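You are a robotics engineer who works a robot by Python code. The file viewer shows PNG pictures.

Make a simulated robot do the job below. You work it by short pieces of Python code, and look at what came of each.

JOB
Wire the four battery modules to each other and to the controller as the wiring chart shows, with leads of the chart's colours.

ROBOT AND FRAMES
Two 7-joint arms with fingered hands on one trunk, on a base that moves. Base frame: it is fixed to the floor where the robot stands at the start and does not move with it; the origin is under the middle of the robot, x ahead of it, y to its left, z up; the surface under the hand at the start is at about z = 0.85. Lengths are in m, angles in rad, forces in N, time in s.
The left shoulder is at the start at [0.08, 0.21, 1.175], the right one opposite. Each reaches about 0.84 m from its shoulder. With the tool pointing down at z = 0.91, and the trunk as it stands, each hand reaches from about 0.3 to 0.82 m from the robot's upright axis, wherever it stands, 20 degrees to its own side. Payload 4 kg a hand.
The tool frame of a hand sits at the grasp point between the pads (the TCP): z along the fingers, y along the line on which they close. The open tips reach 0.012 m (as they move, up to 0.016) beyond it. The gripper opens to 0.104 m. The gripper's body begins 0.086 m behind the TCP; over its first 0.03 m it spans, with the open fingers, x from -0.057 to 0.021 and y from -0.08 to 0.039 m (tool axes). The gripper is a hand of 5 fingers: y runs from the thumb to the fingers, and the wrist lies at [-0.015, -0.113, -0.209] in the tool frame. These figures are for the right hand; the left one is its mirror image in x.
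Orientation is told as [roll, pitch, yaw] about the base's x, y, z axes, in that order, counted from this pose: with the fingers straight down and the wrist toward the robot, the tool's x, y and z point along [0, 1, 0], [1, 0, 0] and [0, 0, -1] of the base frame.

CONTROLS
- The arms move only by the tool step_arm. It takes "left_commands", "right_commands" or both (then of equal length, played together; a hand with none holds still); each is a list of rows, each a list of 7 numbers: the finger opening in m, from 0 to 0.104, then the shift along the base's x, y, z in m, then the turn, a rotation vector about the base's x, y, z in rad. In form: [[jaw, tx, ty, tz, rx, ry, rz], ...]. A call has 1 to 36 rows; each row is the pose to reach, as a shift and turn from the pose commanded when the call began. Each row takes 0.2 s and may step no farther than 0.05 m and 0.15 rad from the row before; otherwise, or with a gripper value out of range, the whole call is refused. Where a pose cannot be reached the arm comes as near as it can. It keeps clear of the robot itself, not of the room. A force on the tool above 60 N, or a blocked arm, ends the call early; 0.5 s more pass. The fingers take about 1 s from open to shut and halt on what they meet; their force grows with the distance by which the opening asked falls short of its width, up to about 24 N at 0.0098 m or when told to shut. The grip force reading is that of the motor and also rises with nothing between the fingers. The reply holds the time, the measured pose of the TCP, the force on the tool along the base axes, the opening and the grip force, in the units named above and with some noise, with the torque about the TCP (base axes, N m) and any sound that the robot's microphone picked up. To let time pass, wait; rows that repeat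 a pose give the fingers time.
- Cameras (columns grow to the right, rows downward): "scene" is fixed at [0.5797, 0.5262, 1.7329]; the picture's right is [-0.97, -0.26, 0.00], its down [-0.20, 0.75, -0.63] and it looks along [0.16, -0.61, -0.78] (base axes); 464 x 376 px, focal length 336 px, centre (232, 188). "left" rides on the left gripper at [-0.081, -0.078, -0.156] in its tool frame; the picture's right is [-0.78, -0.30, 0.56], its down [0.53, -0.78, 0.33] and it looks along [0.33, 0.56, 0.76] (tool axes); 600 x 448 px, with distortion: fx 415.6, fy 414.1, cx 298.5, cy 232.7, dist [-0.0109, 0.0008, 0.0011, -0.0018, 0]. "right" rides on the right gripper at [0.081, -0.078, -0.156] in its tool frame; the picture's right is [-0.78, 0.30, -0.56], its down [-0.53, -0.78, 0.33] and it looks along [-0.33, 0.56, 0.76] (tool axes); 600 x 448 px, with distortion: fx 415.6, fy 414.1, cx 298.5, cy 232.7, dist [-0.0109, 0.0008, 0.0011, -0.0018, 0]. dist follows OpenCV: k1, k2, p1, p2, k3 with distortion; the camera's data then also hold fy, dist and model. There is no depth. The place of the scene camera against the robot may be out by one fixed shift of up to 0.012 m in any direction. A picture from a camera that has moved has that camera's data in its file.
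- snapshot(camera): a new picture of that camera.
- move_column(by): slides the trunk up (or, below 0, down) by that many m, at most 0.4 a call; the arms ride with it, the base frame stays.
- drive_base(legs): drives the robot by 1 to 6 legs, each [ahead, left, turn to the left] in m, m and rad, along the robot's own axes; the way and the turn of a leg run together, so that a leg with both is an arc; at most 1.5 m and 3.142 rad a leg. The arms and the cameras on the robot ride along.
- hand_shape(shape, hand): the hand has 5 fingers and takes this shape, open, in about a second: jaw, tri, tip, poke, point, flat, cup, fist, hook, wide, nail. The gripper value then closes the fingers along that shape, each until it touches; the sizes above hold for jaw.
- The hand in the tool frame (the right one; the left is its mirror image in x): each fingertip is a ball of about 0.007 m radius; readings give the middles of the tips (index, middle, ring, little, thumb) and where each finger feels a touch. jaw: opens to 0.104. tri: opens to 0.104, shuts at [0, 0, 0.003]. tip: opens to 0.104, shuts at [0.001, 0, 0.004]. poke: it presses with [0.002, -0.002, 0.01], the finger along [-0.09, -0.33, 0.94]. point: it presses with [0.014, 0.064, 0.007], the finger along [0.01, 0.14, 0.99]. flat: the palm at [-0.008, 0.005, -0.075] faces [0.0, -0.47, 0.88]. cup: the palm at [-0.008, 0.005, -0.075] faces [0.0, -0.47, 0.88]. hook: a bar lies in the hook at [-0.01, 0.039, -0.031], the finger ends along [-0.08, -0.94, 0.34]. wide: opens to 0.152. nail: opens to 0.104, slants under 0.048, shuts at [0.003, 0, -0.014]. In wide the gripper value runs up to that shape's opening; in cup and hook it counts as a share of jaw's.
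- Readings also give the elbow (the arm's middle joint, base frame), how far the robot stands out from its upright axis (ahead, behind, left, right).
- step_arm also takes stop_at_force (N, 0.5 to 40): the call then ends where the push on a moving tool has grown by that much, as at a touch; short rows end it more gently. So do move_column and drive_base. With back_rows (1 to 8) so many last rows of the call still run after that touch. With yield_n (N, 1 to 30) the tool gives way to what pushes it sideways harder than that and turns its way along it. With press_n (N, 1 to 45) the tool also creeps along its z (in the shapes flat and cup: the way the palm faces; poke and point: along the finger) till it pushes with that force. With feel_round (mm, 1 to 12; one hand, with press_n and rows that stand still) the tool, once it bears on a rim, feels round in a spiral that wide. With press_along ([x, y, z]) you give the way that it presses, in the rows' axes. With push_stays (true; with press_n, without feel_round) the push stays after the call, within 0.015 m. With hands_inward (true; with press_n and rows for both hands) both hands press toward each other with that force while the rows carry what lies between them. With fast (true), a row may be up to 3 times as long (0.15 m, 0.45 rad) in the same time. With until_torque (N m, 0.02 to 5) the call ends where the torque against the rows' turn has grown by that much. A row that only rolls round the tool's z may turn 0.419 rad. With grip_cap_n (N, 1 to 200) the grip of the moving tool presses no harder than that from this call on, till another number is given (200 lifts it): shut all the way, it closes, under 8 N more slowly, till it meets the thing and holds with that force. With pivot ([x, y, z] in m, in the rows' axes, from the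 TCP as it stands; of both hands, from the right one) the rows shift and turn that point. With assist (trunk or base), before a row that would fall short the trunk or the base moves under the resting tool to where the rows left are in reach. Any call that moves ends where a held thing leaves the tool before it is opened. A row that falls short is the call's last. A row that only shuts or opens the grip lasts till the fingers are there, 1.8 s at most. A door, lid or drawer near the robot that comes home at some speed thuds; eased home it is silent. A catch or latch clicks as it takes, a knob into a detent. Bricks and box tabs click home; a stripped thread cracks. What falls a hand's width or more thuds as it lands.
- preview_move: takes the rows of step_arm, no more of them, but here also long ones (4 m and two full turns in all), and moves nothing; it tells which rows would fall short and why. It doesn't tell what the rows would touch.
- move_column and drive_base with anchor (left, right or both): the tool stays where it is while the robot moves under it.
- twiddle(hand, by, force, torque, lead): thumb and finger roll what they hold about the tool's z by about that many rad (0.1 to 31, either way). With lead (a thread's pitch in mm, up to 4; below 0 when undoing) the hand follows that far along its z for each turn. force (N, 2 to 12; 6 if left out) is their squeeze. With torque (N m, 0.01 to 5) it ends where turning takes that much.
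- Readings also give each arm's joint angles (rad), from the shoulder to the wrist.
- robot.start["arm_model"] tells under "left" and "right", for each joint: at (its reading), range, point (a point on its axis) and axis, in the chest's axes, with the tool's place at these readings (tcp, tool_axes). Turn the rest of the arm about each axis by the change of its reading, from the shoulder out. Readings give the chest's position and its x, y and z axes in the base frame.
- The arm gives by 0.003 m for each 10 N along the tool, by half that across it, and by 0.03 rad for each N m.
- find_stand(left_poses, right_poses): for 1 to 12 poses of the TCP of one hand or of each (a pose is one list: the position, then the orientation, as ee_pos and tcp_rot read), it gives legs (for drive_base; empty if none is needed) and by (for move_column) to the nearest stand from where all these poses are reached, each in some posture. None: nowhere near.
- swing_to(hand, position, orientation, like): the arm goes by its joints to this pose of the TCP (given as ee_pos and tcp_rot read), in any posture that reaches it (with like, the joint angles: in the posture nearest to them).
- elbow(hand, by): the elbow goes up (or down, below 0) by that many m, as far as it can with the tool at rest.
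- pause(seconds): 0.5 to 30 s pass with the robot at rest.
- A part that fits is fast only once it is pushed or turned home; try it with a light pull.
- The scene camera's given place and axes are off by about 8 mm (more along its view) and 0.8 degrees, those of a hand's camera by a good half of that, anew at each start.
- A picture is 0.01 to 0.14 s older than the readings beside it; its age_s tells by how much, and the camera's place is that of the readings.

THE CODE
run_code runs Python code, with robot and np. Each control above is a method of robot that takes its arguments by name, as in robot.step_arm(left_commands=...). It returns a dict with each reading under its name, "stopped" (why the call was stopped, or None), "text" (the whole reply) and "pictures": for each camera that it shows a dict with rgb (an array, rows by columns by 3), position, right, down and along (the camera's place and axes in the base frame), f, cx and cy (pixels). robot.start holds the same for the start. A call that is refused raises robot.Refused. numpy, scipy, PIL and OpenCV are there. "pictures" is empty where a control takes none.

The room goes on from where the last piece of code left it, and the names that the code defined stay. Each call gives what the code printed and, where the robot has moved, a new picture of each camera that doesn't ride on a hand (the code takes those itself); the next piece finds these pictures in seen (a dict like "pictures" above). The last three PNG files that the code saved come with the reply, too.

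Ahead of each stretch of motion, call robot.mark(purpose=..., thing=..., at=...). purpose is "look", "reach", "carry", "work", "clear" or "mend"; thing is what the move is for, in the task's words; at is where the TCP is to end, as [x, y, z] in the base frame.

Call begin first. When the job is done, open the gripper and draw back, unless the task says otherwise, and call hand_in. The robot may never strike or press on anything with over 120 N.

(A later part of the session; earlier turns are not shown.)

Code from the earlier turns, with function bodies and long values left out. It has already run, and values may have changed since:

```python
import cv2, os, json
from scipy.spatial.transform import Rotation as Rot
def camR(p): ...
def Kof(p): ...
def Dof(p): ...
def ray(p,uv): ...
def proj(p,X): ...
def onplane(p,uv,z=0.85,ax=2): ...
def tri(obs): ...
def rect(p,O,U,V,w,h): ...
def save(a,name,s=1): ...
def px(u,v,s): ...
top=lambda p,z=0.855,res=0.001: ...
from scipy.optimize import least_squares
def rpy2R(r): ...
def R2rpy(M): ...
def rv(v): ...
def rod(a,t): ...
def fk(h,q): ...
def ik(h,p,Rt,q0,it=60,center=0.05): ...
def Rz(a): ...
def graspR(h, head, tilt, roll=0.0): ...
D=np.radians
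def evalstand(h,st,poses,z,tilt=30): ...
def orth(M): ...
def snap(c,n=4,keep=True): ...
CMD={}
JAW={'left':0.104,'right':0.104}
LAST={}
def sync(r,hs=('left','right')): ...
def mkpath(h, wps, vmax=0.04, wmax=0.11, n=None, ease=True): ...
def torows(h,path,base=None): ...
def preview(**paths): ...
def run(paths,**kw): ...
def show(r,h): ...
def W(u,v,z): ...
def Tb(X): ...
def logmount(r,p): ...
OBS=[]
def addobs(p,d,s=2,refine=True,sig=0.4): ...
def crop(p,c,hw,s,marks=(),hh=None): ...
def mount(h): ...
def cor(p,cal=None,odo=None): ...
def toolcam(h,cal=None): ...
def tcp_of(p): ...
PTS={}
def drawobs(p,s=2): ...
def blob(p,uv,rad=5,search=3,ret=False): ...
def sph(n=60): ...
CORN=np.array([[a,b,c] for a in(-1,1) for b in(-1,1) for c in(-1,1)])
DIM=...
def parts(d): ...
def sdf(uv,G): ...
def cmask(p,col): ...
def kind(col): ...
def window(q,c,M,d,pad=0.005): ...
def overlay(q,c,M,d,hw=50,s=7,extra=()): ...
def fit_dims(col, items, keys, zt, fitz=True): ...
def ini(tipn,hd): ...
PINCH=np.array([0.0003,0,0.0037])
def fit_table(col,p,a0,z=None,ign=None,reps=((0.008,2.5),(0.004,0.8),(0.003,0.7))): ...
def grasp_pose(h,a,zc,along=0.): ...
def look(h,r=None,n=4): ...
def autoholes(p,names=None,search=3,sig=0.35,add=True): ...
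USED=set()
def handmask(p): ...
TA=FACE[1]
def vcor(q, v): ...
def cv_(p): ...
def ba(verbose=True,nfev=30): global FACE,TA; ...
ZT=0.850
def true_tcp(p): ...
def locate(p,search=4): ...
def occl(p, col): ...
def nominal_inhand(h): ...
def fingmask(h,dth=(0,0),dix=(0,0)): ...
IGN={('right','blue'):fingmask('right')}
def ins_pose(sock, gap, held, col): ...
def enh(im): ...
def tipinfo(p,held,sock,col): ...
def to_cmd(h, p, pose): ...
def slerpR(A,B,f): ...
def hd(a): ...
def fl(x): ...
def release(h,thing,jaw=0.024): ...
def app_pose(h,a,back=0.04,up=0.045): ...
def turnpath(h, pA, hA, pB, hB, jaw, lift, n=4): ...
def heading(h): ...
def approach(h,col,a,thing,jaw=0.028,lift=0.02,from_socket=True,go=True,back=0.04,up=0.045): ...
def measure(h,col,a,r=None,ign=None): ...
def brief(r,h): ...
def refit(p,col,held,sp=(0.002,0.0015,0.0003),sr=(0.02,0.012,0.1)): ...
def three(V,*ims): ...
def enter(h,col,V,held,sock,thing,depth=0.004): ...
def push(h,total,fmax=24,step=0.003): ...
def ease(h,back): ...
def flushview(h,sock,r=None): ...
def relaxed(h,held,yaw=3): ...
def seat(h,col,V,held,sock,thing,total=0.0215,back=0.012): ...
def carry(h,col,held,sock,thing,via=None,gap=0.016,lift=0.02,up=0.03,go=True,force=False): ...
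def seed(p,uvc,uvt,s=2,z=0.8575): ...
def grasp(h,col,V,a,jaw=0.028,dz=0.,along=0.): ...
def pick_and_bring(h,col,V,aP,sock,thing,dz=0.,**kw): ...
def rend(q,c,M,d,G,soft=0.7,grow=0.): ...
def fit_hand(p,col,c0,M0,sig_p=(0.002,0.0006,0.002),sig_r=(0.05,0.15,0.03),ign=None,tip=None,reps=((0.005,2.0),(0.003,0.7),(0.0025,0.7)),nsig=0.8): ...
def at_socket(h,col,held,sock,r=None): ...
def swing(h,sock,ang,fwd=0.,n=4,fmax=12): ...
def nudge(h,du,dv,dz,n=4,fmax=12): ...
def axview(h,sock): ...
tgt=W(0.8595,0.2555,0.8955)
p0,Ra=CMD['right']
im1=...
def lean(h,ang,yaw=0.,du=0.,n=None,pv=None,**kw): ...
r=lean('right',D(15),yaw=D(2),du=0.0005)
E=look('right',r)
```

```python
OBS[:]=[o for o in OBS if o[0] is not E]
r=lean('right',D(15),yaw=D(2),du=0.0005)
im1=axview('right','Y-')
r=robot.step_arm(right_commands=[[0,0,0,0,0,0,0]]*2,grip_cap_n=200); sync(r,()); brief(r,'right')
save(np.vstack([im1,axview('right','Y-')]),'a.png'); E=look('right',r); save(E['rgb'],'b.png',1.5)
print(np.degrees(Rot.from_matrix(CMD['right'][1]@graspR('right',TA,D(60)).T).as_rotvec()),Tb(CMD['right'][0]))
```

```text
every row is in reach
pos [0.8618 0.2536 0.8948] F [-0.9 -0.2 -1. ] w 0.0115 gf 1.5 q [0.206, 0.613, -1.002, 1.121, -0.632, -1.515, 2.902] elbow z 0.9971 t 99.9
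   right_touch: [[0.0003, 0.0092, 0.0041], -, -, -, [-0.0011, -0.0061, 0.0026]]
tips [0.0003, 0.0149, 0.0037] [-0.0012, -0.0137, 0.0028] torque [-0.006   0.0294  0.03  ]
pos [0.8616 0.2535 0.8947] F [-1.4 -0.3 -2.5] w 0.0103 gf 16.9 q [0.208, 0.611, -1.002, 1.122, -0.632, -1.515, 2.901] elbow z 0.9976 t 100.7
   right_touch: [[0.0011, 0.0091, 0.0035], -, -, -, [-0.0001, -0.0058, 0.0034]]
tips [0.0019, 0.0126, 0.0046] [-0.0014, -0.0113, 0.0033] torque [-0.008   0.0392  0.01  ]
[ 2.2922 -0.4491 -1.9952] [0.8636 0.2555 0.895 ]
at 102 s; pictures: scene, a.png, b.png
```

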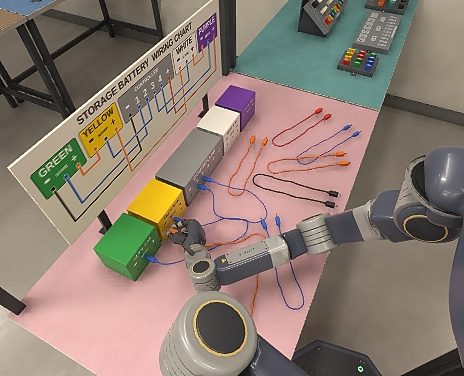

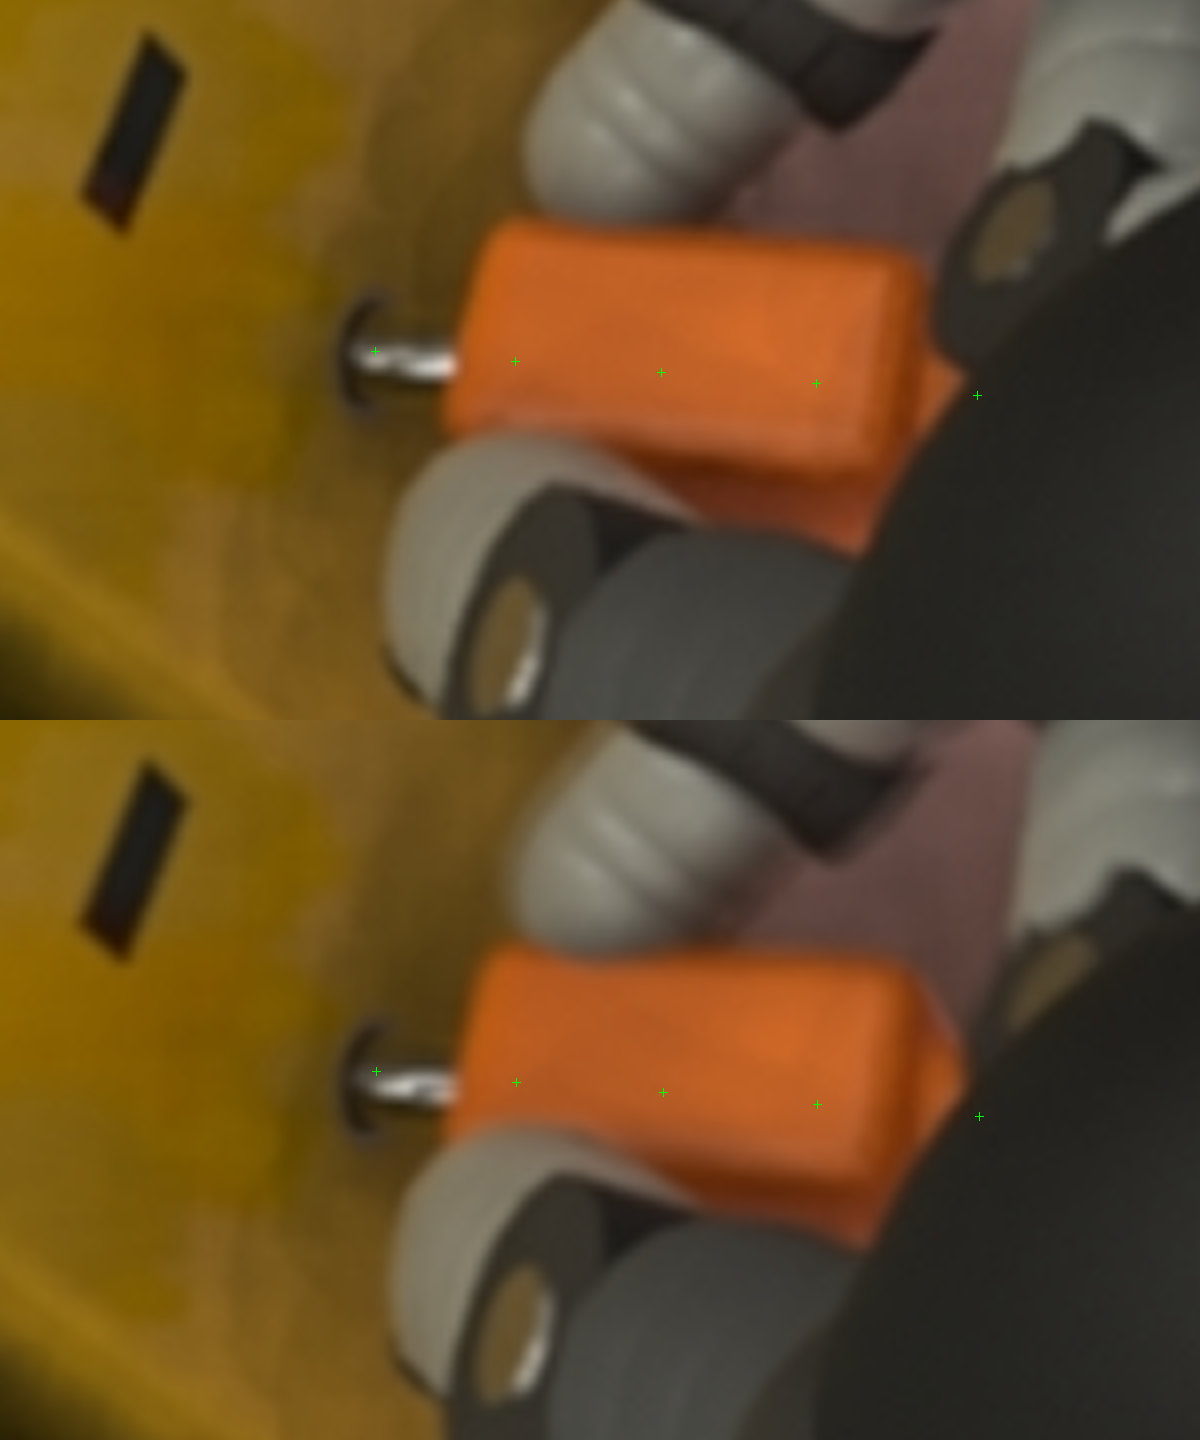

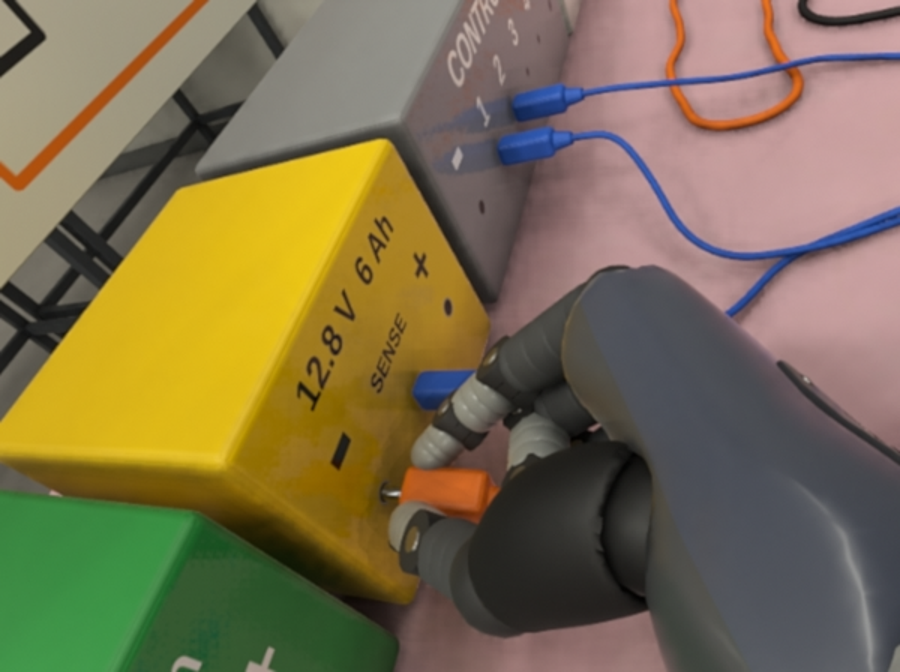

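```python
def polymask(polys,org,s):
    m=np.zeros((448,600),np.uint8)
    for P_ in polys: cv2.fillPoly(m,[((np.array(P_,float)/s+org)*8).astype(np.int32)],1,shift=3)
    return m>0
DIM['pow']['Lp']=0.0095
E=look('right',None,6); USED.add('Y-'); print(locate(E)); USED.discard('Y-')
ig=polymask([[(370,560),(400,460),(460,400),(520,385),(600,400),(700,460),(800,485),(850,500),(890,430),(945,345),(965,260),(1000,200),(1200,100),(1200,800),(370,800)],[(500,200),(560,245),(640,250),(720,215),(720,100),(500,100)]],(210,283),8)
def fit_socket(p,col,sock,ig,depth0):
    d=DIM[kind(col)]; q=cv_(p); cm=cmask(p,col); x=np.array([0,0,0,0,0,0,1.]); sg=np.array([0.004,0.0006,0.0004,0.2,0.2,0.2,0.7]); x0=x.copy()
    def pose(y):
        M=Rz(TA)@rv(y[3:6]); return PTS[sock]+W(0,y[1],y[2])-M[:,0]*(d['L']/2+d['Lp']-depth0-y[0]),M
    for pad,soft in ((0.005,2.0),(0.003,0.8),(0.003,0.7)):
        w=window(q,*pose(x),d,pad)&~ig; yy,xx=np.nonzero(w); G=np.c_[xx,yy].astype(float); m=cm[w]
        s=least_squares(lambda y:np.r_[(rend(q,*pose(y),d,G,soft,y[6])-m)/0.6,(y-x0)/sg],x,x_scale=sg,max_nfev=25); x=s.x
    print('depth',round((depth0+x[0])*1000,1),'off',np.round(x[1:3]*1000,1),'roll,pitch(down+),yaw',np.round(np.degrees(x[3:6]),1),'grow',round(x[6],1))
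    return pose(x),q
(c,M),q=fit_socket(E,'orange','Y-',ig,0.002)
tp,tR=true_tcp(E); print('pinch in plug frame',M.T@(tp+tR@np.array(LAST['right_fingertips'][0])-c),M.T@(tp+tR@np.array(LAST['right_fingertips'][4])-c))
save(overlay(q,c,M,DIM['pow'],60,8,extra=[proj(q,PTS['Y-'])]),'a.png')
```

```text
([('Y+', [-0.0, -0.1]), ('C-', [-0.0, 0.0]), ('C3', [-0.1, 0.1]), ('C4', [0.2, 0.0])], array([-0.4, -0.5,  0.1,  0.5, -0.1, -0.7]))
depth 1.8 off [-1.1  0.2] roll,pitch(down+),yaw [-21.2  -8.3   1.6] grow 1.3
pinch in plug frame [ 0.0062 -0.0116  0.0022] [0.0054 0.0113 0.01  ]
at 105 s; pictures: a.png
```

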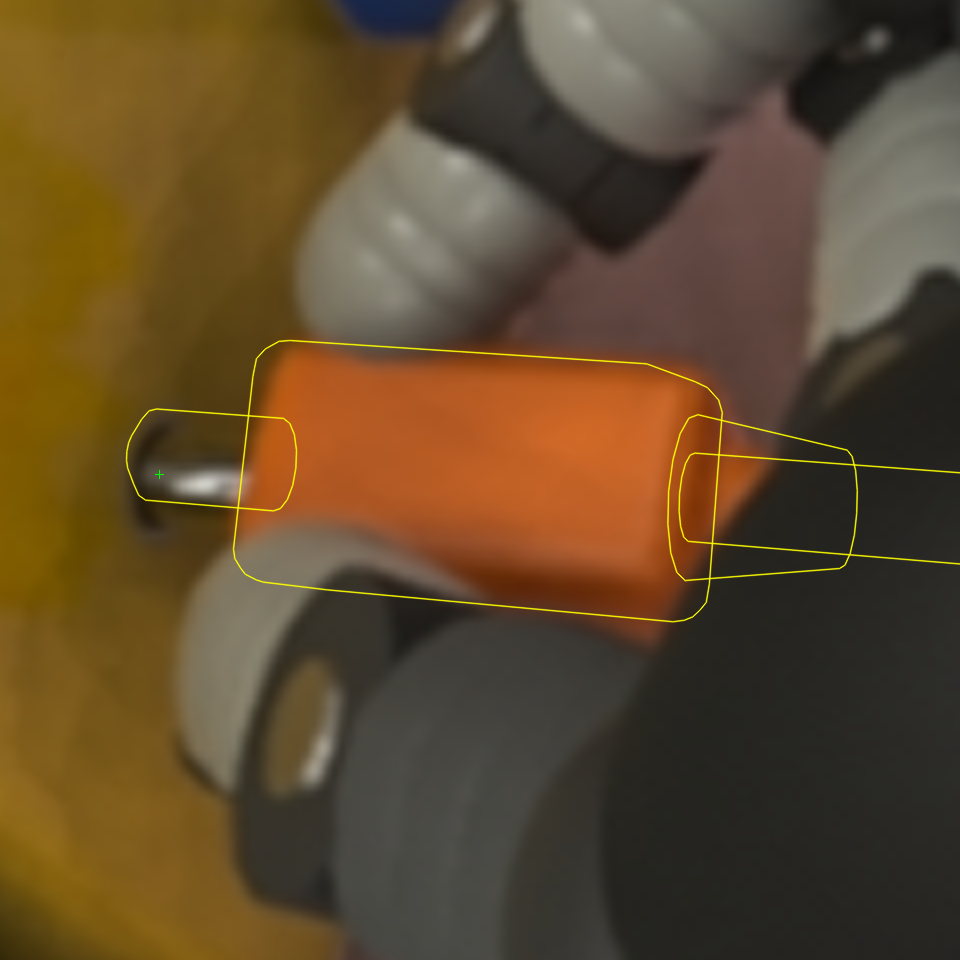

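```python
q=cv_(E); d=DIM['pow']
def drawbox(pitch,yaw,roll,depth):
    M=Rz(TA)@rv([0,0,D(yaw)])@rv([0,D(pitch),0])@rv([D(roll),0,0]); c=PTS['Y-']-M[:,0]*(d['L']/2+d['Lp']-depth)
    im=crop(q,(285,328),50,6,hh=36); B=CORN*np.array([d['L'],d['W'],d['H']])/2*0.97; uv=(proj(q,c+B@M.T)-(235,292))*6
    for i in range(8):
        for j in range(i):
            if np.abs(CORN[i]-CORN[j]).sum()==2: cv2.line(im,tuple((uv[i]*8).astype(int)),tuple((uv[j]*8).astype(int)),(0,255,255),1,cv2.LINE_AA,3)
    cv2.putText(im,f'pitch {pitch} yaw {yaw}',(5,20),0,0.6,(255,255,255)); return im
save(np.vstack([np.hstack([drawbox(0,1,0,0.002),drawbox(-10,5,0,0.002)]),np.hstack([drawbox(10,-3,0,0.002),enh(crop(q,(285,328),50,6,hh=36))])]),'a.png')
```

```text
at 105 s; pictures: a.png
```

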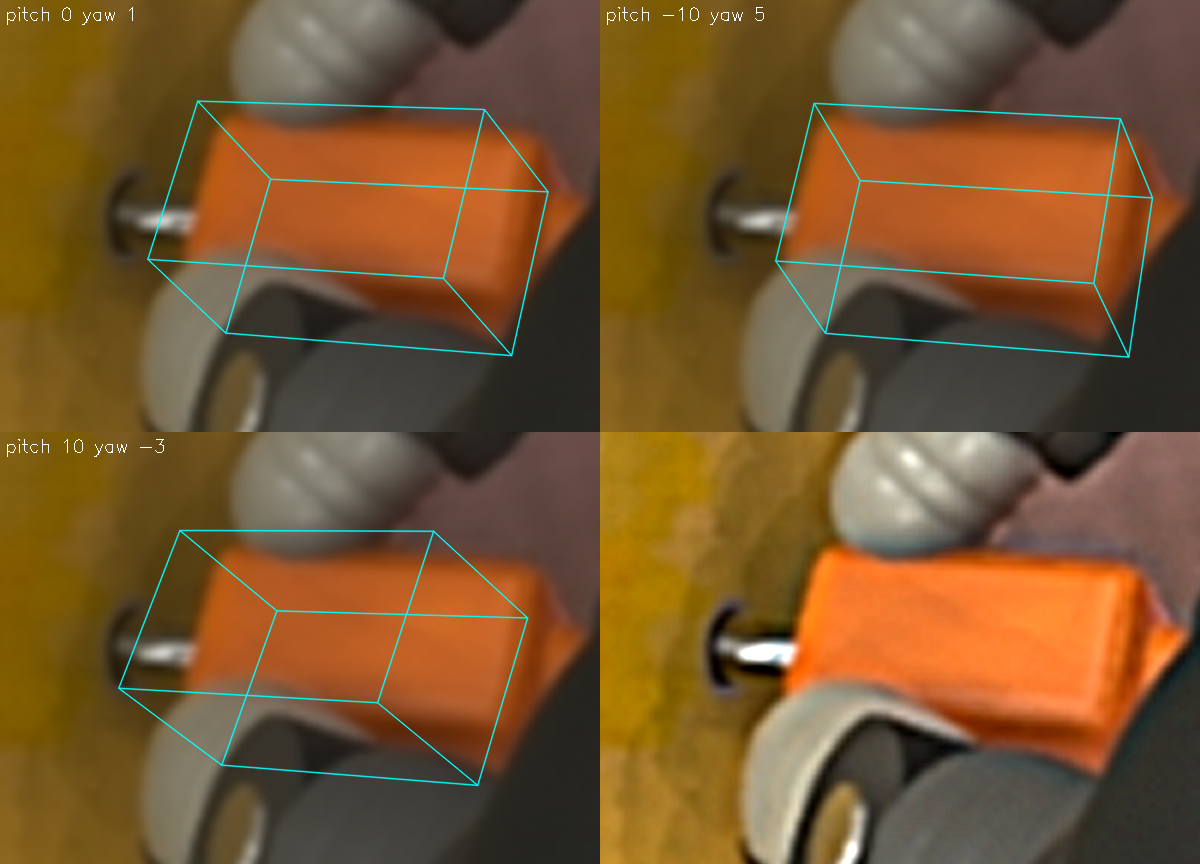

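```python
kp={(1,-1,1):(222,116),(-1,-1,1):(542,132),(-1,1,1):(506,296),(1,1,1):(185,272)}
def kpose(y):
    M=Rz(TA)@rv([0,0,y[2]])@rv([0,y[1],0])@rv([y[0],0,0]); return PTS['Y-']+W(0,y[4],y[5])-M[:,0]*(d['L']/2+d['Lp']-y[3]),M
def kres(y):
    c,M=kpose(y); X=np.array(list(kp))*(np.array([d['L'],d['W'],d['H']])/2-0.0005)
    e=proj(q,c+X@M.T)-(np.array(list(kp.values()))/6+(235,292))
    e2=proj(q,c+M[:,0]*(d['L']/2+0.003))[1]-(221/6+292)
    return np.r_[e.ravel()/0.8,e2/1.0,y[4:6]/0.0005,y[0]/0.2]
s=least_squares(kres,[0,0,0,0.002,0,0],x_scale=[.1,.1,.1,.001,.001,.001]); y=s.x
print(np.degrees(y[:3]),y[3:]*1000,np.round(s.fun,1),np.sqrt(np.diag(np.linalg.inv(s.jac.T@s.jac)))*[57,57,57,1e3,1e3,1e3])
c,M=kpose(y); print('tips in plug frame',M.T@(tp+tR@np.array(LAST['right_fingertips'][0])-c),M.T@(tp+tR@np.array(LAST['right_fingertips'][4])-c))
save(np.hstack([drawbox(round(np.degrees(y[1])),round(np.degrees(y[2])),round(np.degrees(y[0])),y[3]),overlay(q,c,M,d,36,6)]),'a.png',1.5)
```

```text
[ -2.588  -11.0791   4.6768] [1.0269 0.2755 0.0725] [ 0.8 -0.3 -2.1  0.6  0.3  0.1  1.2 -0.5 -0.1  0.6  0.1 -0.2] [2.5893 3.1452 1.3894 0.788  0.3449 0.4632]
tips in plug frame [ 0.0071 -0.0113  0.0069] [0.0068 0.0129 0.0067]
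at 105 s; pictures: a.png
```

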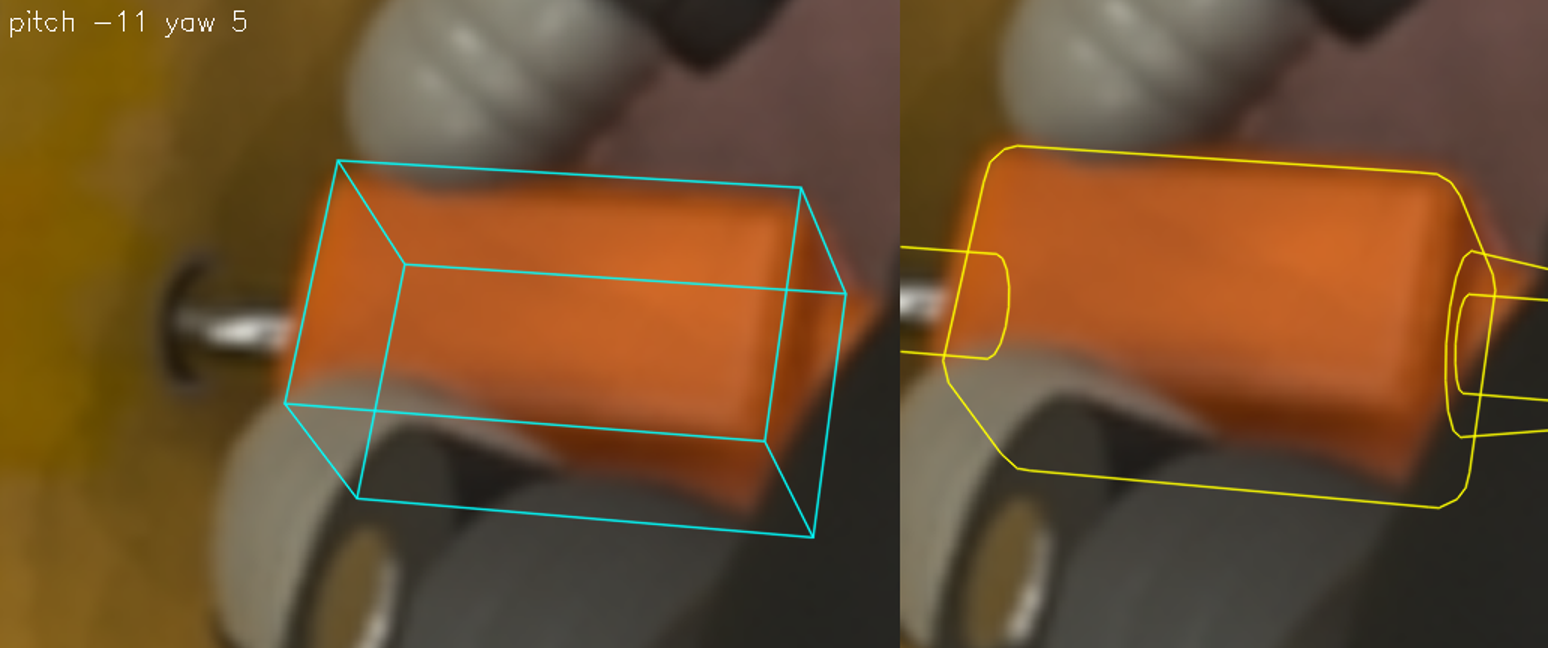

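```python
TILT=D(48)
robot.mark(purpose="mend",thing="set the orange plug down for a better grip",at=fl(W(0.838,0.262,0.866)))
p0,Ra=CMD['right']; Rn=graspR('right',TA-D(3),TILT)
path=mkpath('right',[(p0+W(-0.01,0,0),Ra,0),(W(0.841,0.259,0.883),Rn,0),(W(0.838,0.26,0.871),Rn,0)],vmax=0.012,wmax=0.07)
print(preview(right=path).split('\n')[0])
r=run({'right':path}); brief(r,'right')
r=nudge('right',0,0,-0.006,n=5,fmax=2.5)
E=look('right',r); save(E['rgb'],'a.png',1.5); save(enh(crop(E,(285,328),75,8,hh=45)),'b.png')
```

```text
every row is in reach
pos [0.8357 0.2588 0.8709] F [ 1.5 -1.2  0.4] w 0.0098 gf 10.7 q [0.168, 0.625, -0.974, 1.121, -0.497, -1.625, 2.751] elbow z 1.0017 t 107.0
   right_touch: [[0.0015, 0.0089, 0.0043], -, -, -, [0.0, -0.006, 0.0037]]
pos [0.8355 0.2595 0.8655] F [0.2 0.7 1.2] w 0.0098 gf 9.9 q [0.164, 0.62, -0.972, 1.107, -0.499, -1.613, 2.763] elbow z 0.9979 t 108.5
   right_touch: [[0.0017, 0.009, 0.0039], -, -, -, [0.0007, -0.0065, 0.0033]]
at 109 s; pictures: scene, a.png, b.png
```

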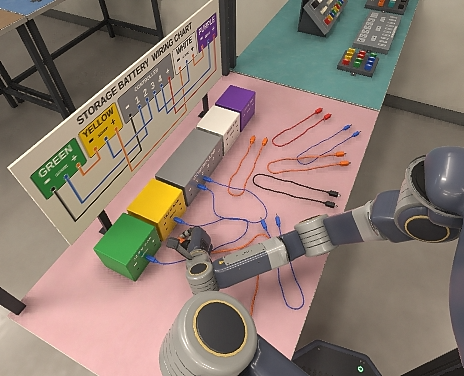

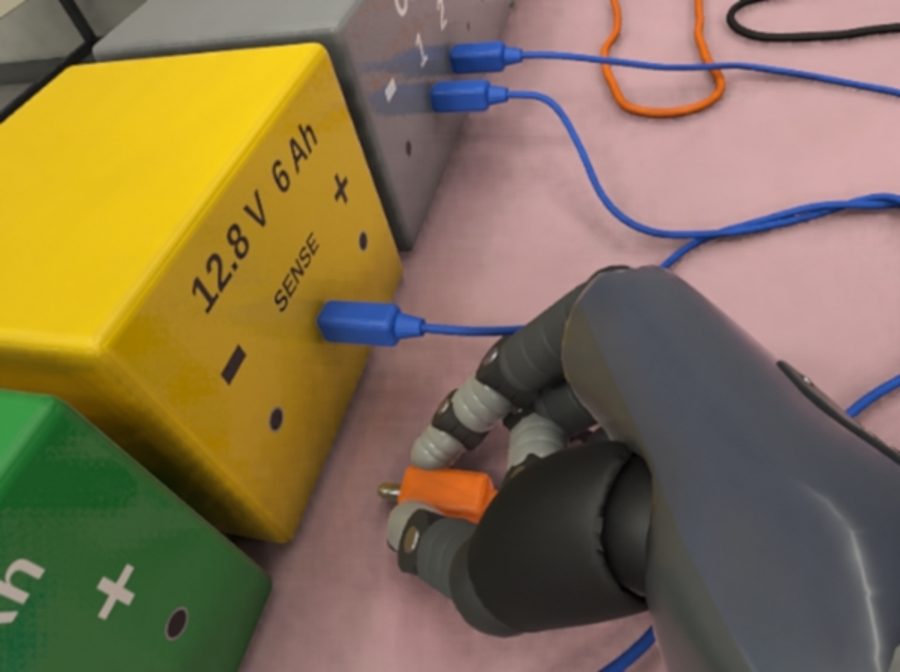

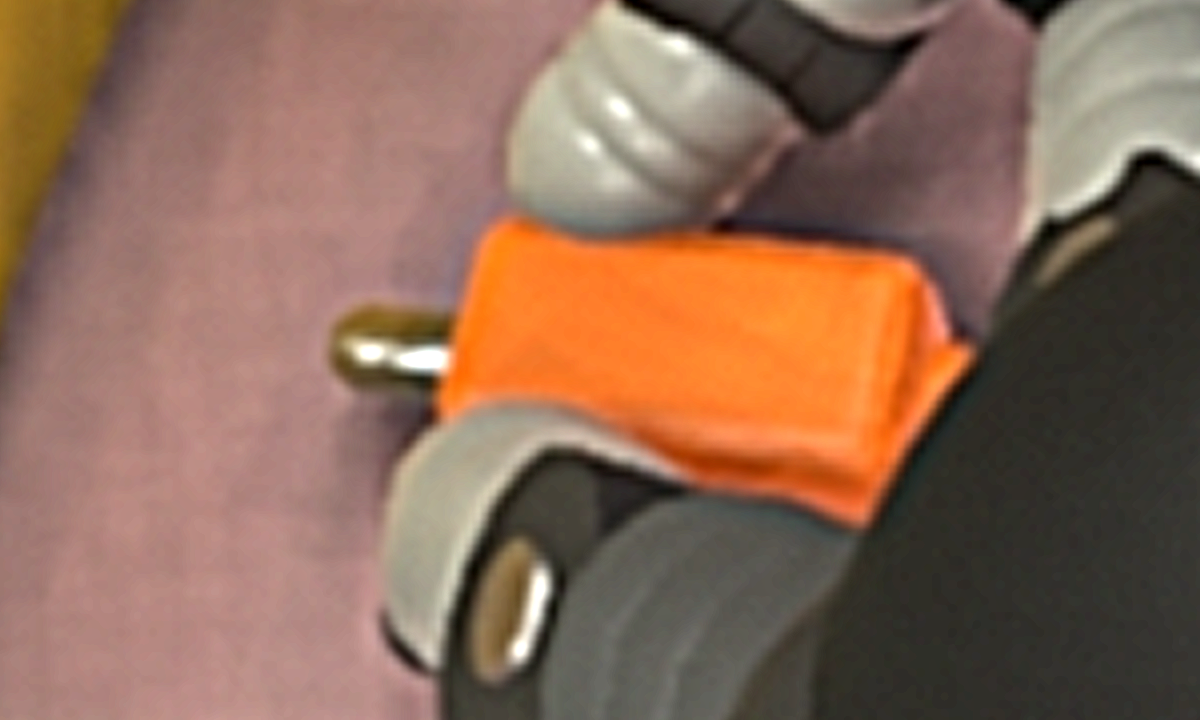

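```python
r=robot.step_arm(right_commands=[[0.026,0,0,0,0,0,0]]); JAW['right']=0.026; sync(r,()); brief(r,'right')
a0=np.r_[W(0.832,0.258,0)[:2],TA]
m=np.zeros((448,600),np.uint8); m[:,330:]=1; m[352:,:]=1
V,aP=measure('right','orange',a0,r,ign=m>0)
print(r['right_fingertips'])
```

```text
pos [0.8355 0.26   0.8655] F [-0.1  0.4  1.7] w 0.0279 gf 0.1 q [0.162, 0.621, -0.972, 1.105, -0.497, -1.614, 2.761] elbow z 1.001 t 109.8
holes 5 [-1.5  1.   1.6  0.2 -0.3  0.7]
plug [0.8321 0.2535] 6.580802850914701 moved [-0.8 -4.5  6.6] err 0.191
[[0.0001, 0.0201, 0.0046], [-0.0078, -0.0042, -0.0479], [-0.0247, -0.0057, -0.0564], [-0.036, -0.0093, -0.0596], [0.0003, -0.0202, 0.0026]]
at 110 s; pictures: scene, a.png
```

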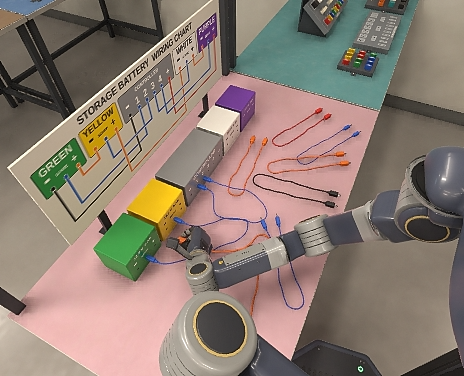

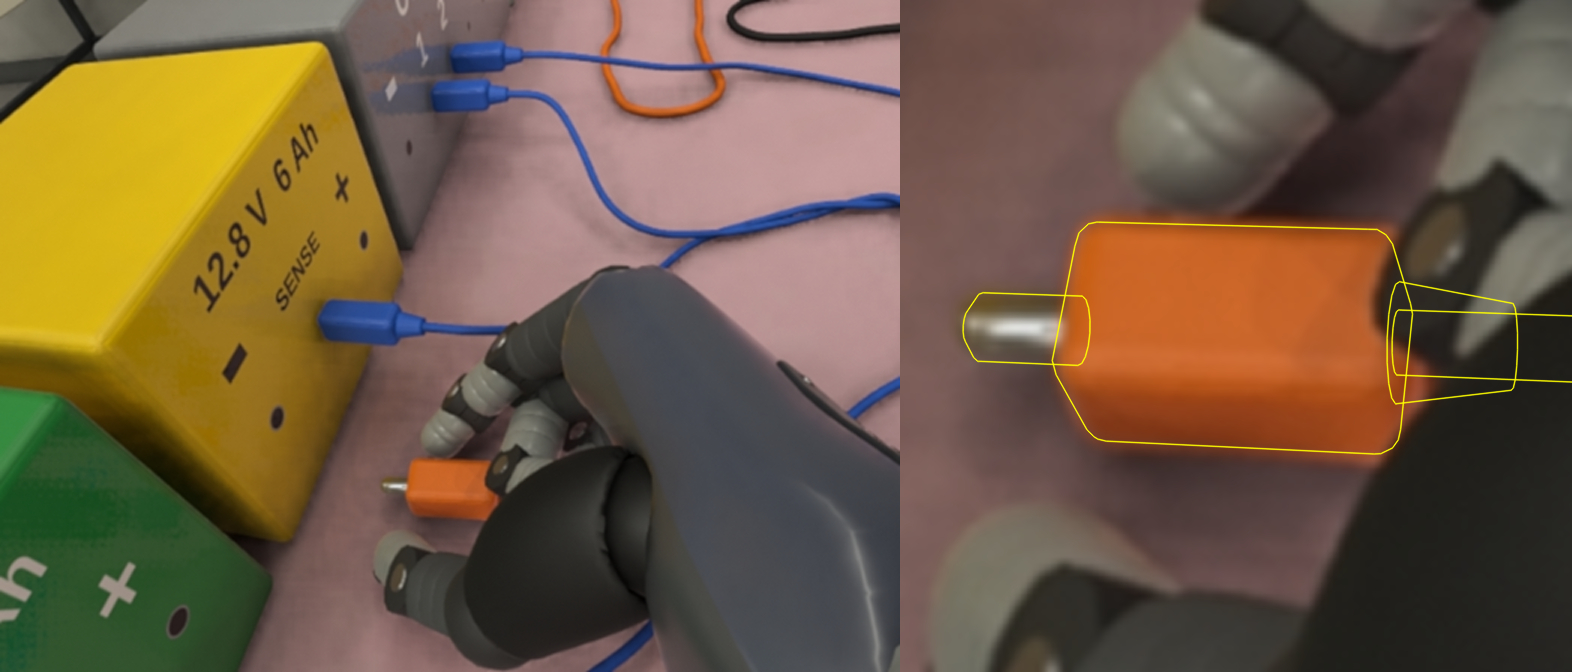

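```python
ROLL=D(3)
def grasp_pose(h,a,zc,along=0.):
    Rg=graspR(h,a[2],TILT,ROLL*(1 if h=='right' else -1)); pc=PINCH*np.array([1 if h=='right' else -1,1,1])
    return np.r_[a[:2]+along*np.array([np.cos(a[2]),np.sin(a[2])]),zc]-Rg@pc,Rg
pg,Rg=grasp_pose('right',aP,0.86,-0.004); off=CMD['right'][0]-true_tcp(V)[0]; print(Tb(off)); off[2]=0; off*=0.6
pg=pg+off-Rg[:,1]*0.001; pg[2]=0.865
path=mkpath('right',[(pg,Rg,0.026)],vmax=0.006,wmax=0.06,ease=False)+[(np.r_[pg[:2],z],Rg,0.026) for z in (0.864,0.863,0.862,0.861,0.860,0.859,0.858)]
r=run({'right':path},stop_at_force=2.5); brief(r,'right')
E=look('right',r); print(locate(E)[1],Tb(true_tcp(E)[0]),Tb(CMD['right'][0])); save(E['rgb'],'a.png',1.5)
```

```text
[ 0.002   0.0008 -0.0009]
STOPPED stopped in row 7 (right hand): the force on the tool changed by as much as was asked; the commanded pose now lies on the row's line, as far along as the tool got
pos [0.8238 0.2537 0.8638] F [ 0.8 -0.6  2. ] w 0.0278 gf 0.0 q [0.375, 0.485, -1.04, 1.319, -0.552, -1.454, 2.592] elbow z 0.9812 t 111.6
   stopped in row 7 (right hand): the force on the tool changed by as much as was asked; the commanded pose now lies on the row's line, as far along as the tool got
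[ 0.1 -0.7 -1.  -0.5  0.3 -0.7] [0.8254 0.251  0.8637] [0.8238 0.2537 0.8638]
at 112 s; pictures: scene, a.png
```

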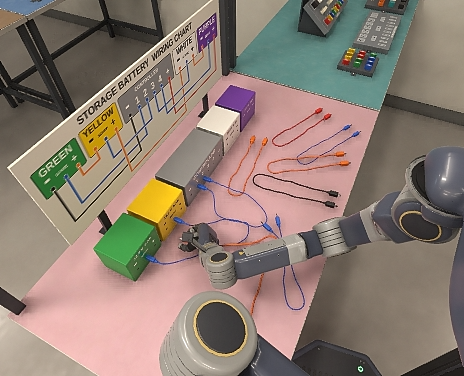

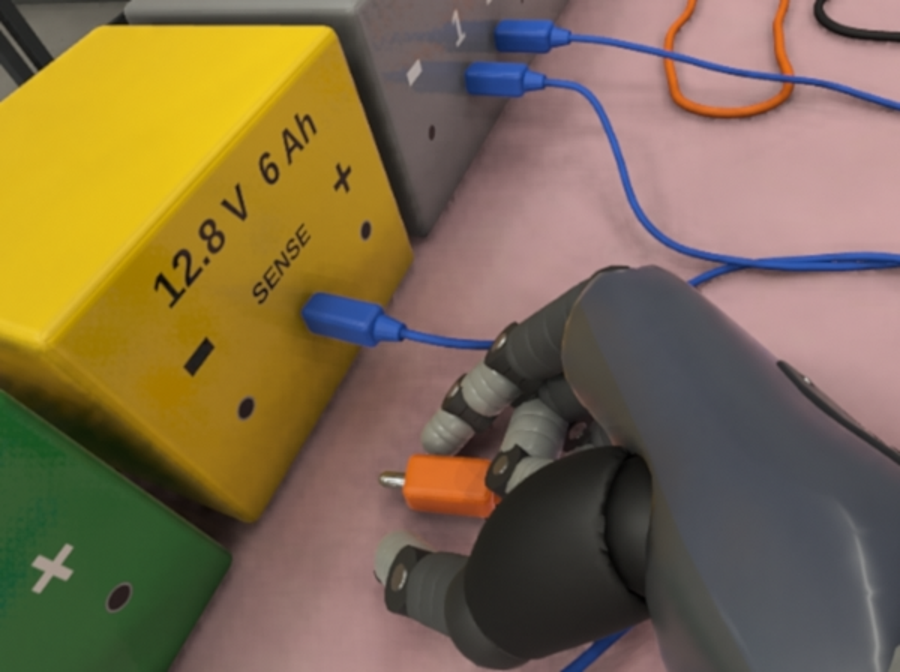

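```python
TILT=D(40)
p0,Ra=CMD['right']; Rn=graspR('right',aP[2],TILT,ROLL)
r=run({'right':mkpath('right',[(p0+np.array([0,0,0.001]),Rn,0.026)],wmax=0.06,ease=False)}); brief(r,'right')
a0=np.r_[W(0.823,0.25,0)[:2],aP[2]]
m=np.zeros((448,600),np.uint8); m[:,322:]=1; m[352:,:]=1
V,aP=measure('right','orange',a0,r,ign=m>0); print(Tb(true_tcp(V)[0]))
```

```text
pos [0.8241 0.2545 0.8658] F [-0.4 -0.3  0.9] w 0.0278 gf 0.0 q [0.332, 0.55, -0.983, 1.306, -0.417, -1.532, 2.464] elbow z 0.9885 t 112.7
holes 4 [-1.  -0.  -1.4  0.1  0.1  0.2]
plug [0.8225 0.2471] 13.599466410114648 moved [-1.  -2.8  7. ] err 0.115
[0.8249 0.2531 0.8651]
at 113 s; pictures: scene, a.png
```

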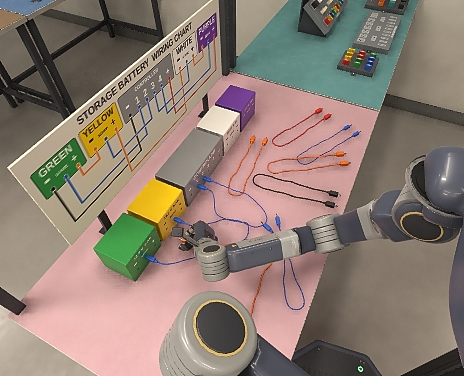

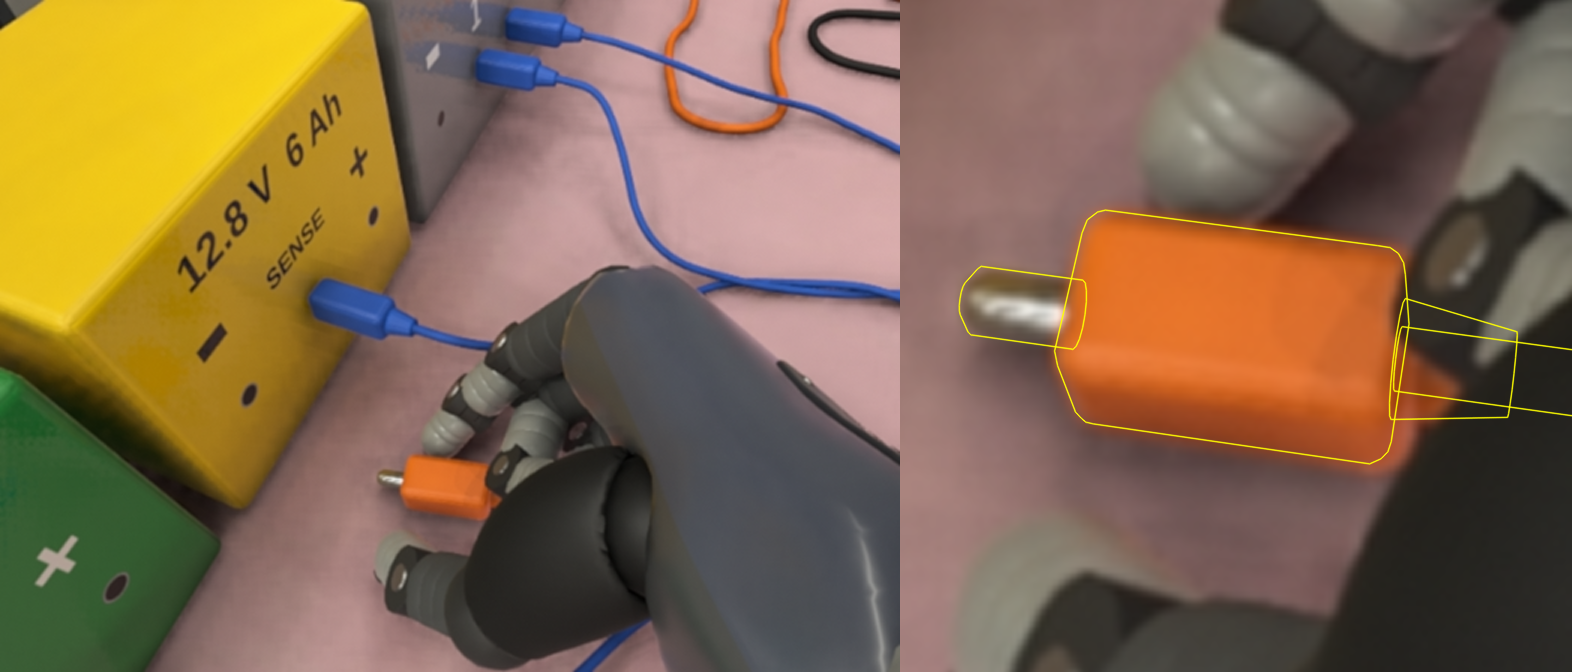

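```python
pg,Rg=grasp_pose('right',aP,0.86,-0.004); off=CMD['right'][0]-true_tcp(V)[0]; print(Tb(off)); off[2]=0; off*=0.6
pg=pg+off-Rg[:,1]*0.0005; pg[2]=0.8655
path=mkpath('right',[(pg,Rg,0.026)],vmax=0.006,wmax=0.06,ease=False)+[(np.r_[pg[:2],z],Rg,0.026) for z in (0.864,0.863,0.862,0.861,0.860,0.859,0.858)]
r=run({'right':path},stop_at_force=2.5); brief(r,'right')
m=np.zeros((448,600),np.uint8); m[:,322:]=1; m[354:,:]=1
V,aP2=measure('right','orange',aP,r,ign=m>0); print(Tb(true_tcp(V)[0]))
```

```text
[-0.0011  0.0006 -0.0003]
STOPPED stopped in row 9 (right hand): the force on the tool changed by as much as was asked; the commanded pose now lies on the row's line, as far along as the tool got
pos [0.817  0.2442 0.8621] F [-0.1  0.1  0.2] w 0.0278 gf 0.0 q [0.478, 0.457, -1.031, 1.415, -0.45, -1.41, 2.321] elbow z 0.9716 t 115.0
   stopped in row 9 (right hand): the force on the tool changed by as much as was asked; the commanded pose now lies on the row's line, as far along as the tool got
holes 4 [ 1.9 -0.1 -2.9 -0.6  0.6 -0.4]
plug [0.8224 0.2464] 13.191665132427808 moved [-0.3 -0.6 -0.4] err 0.113
[0.8173 0.2435 0.8619]
at 115 s; pictures: scene, a.png
```

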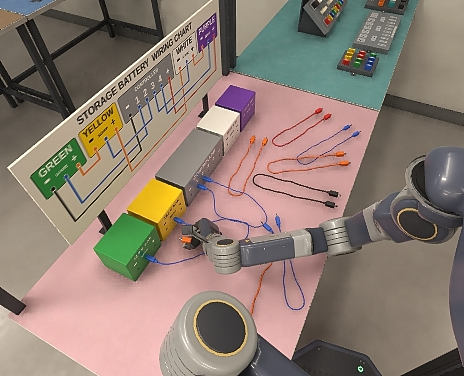

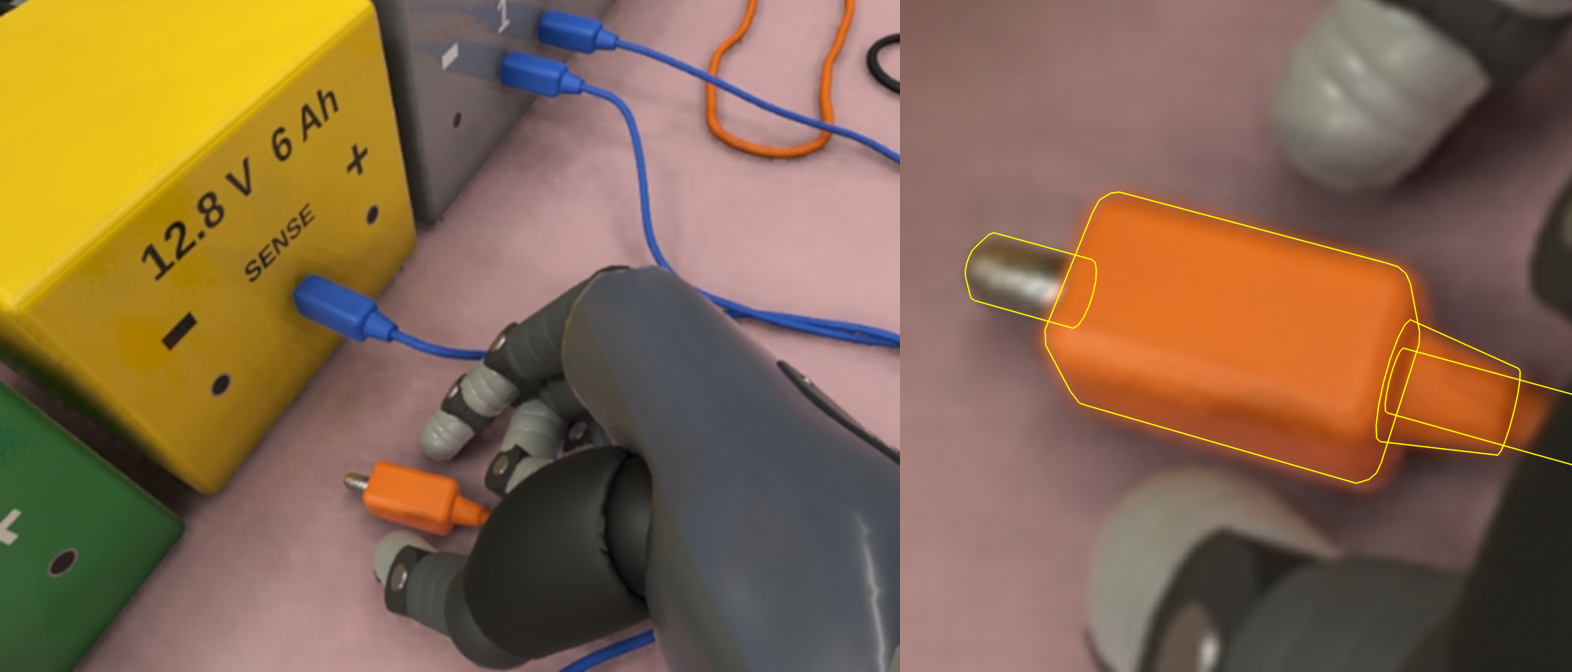

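```python
def close(h,col,a):
    d=DIM[kind(col)]
    r=robot.step_arm(**{h+'_commands':[[0,0,0,0,0,0,0]]}); JAW[h]=0; sync(r,()); brief(r,h)
    G=look(h,r); lo=locate(G); tp,tR=true_tcp(G); print('holes',len(lo[0]),'tcp',Tb(tp))
    if not lo[0]: tp[2]=np.mean([tp[2],CMD[h][0][2],r[h+'_ee_pos'][2]])
    c0=tR.T@(np.r_[a[:2],ZT+d['H']/2]-tp); M0=tR.T@Rz(a[2])
    c,M,x,q=fit_hand(G,col,c0,M0,sig_p=(0.003,0.003,0.0003),sig_r=(0.02,0.01,0.15),ign=IGN.get((h,kind(col)))); print('in hand',c,np.round(x[:3]*1000,1),np.round(np.degrees(x[3:]),1))
    t=np.array(r[h+'_fingertips']); print('tips in plug frame',M.T@(t[0]-c),M.T@(t[4]-c))
    return G,(c,M),overlay(q,c,M,d,60,6)
G,HELD,im1=close('right','orange',aP2)
V,HELD,im2=carry('right','orange',HELD,'Y-','orange lead plug to yellow minus',gap=0.008,up=0.02)
save(V['rgb'],'a.png',1.5); save(np.hstack([im1,im2]),'b.png')
```

```text
pos [0.8157 0.246  0.861 ] F [ 0.4 -0.4  1.6] w 0.0116 gf 11.0 q [0.475, 0.456, -1.031, 1.414, -0.452, -1.41, 2.325] elbow z 0.9742 t 116.3
   right_touch: [[0.0038, 0.0064, 0.004], -, -, -, [0.0013, -0.0077, 0.0025]]
holes 4 tcp [0.8161 0.2456 0.8625]
  grow 1.3 in hand [ 0.001  -0.0008  0.0081] [-0.3  1.8  0. ] [-1.2  0.2  9.7]
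tips in plug frame [-0.0007 -0.0124  0.0051] [-0.0032  0.0131  0.0047]
7 every row is in reach
pos [0.8439 0.2558 0.896 ] F [ 0.5  0.4 -0.4] w 0.0108 gf 10.7 q [0.099, 0.73, -0.808, 1.096, -0.358, -1.738, 2.644] elbow z 1.0166 t 118.7
   right_touch: [[0.0019, 0.0067, 0.0041], -, -, -, [-0.0002, -0.0073, 0.0035]]
([('Y+', [-0.0, 0.1]), ('C-', [0.1, -0.0])], array([-0.3,  1. , -0.8,  0.2,  0.1, -0.1]))
  grow 1.6 in hand [ 0.0013 -0.0007  0.0083] [ 0.3 -0.2  0.1] [ 0.3 -0.1 -9.4]
tip (array([-7.9, -3.4,  0.5]), array([-9.3,  0.1]))
at 119 s; pictures: scene, a.png, b.png
```

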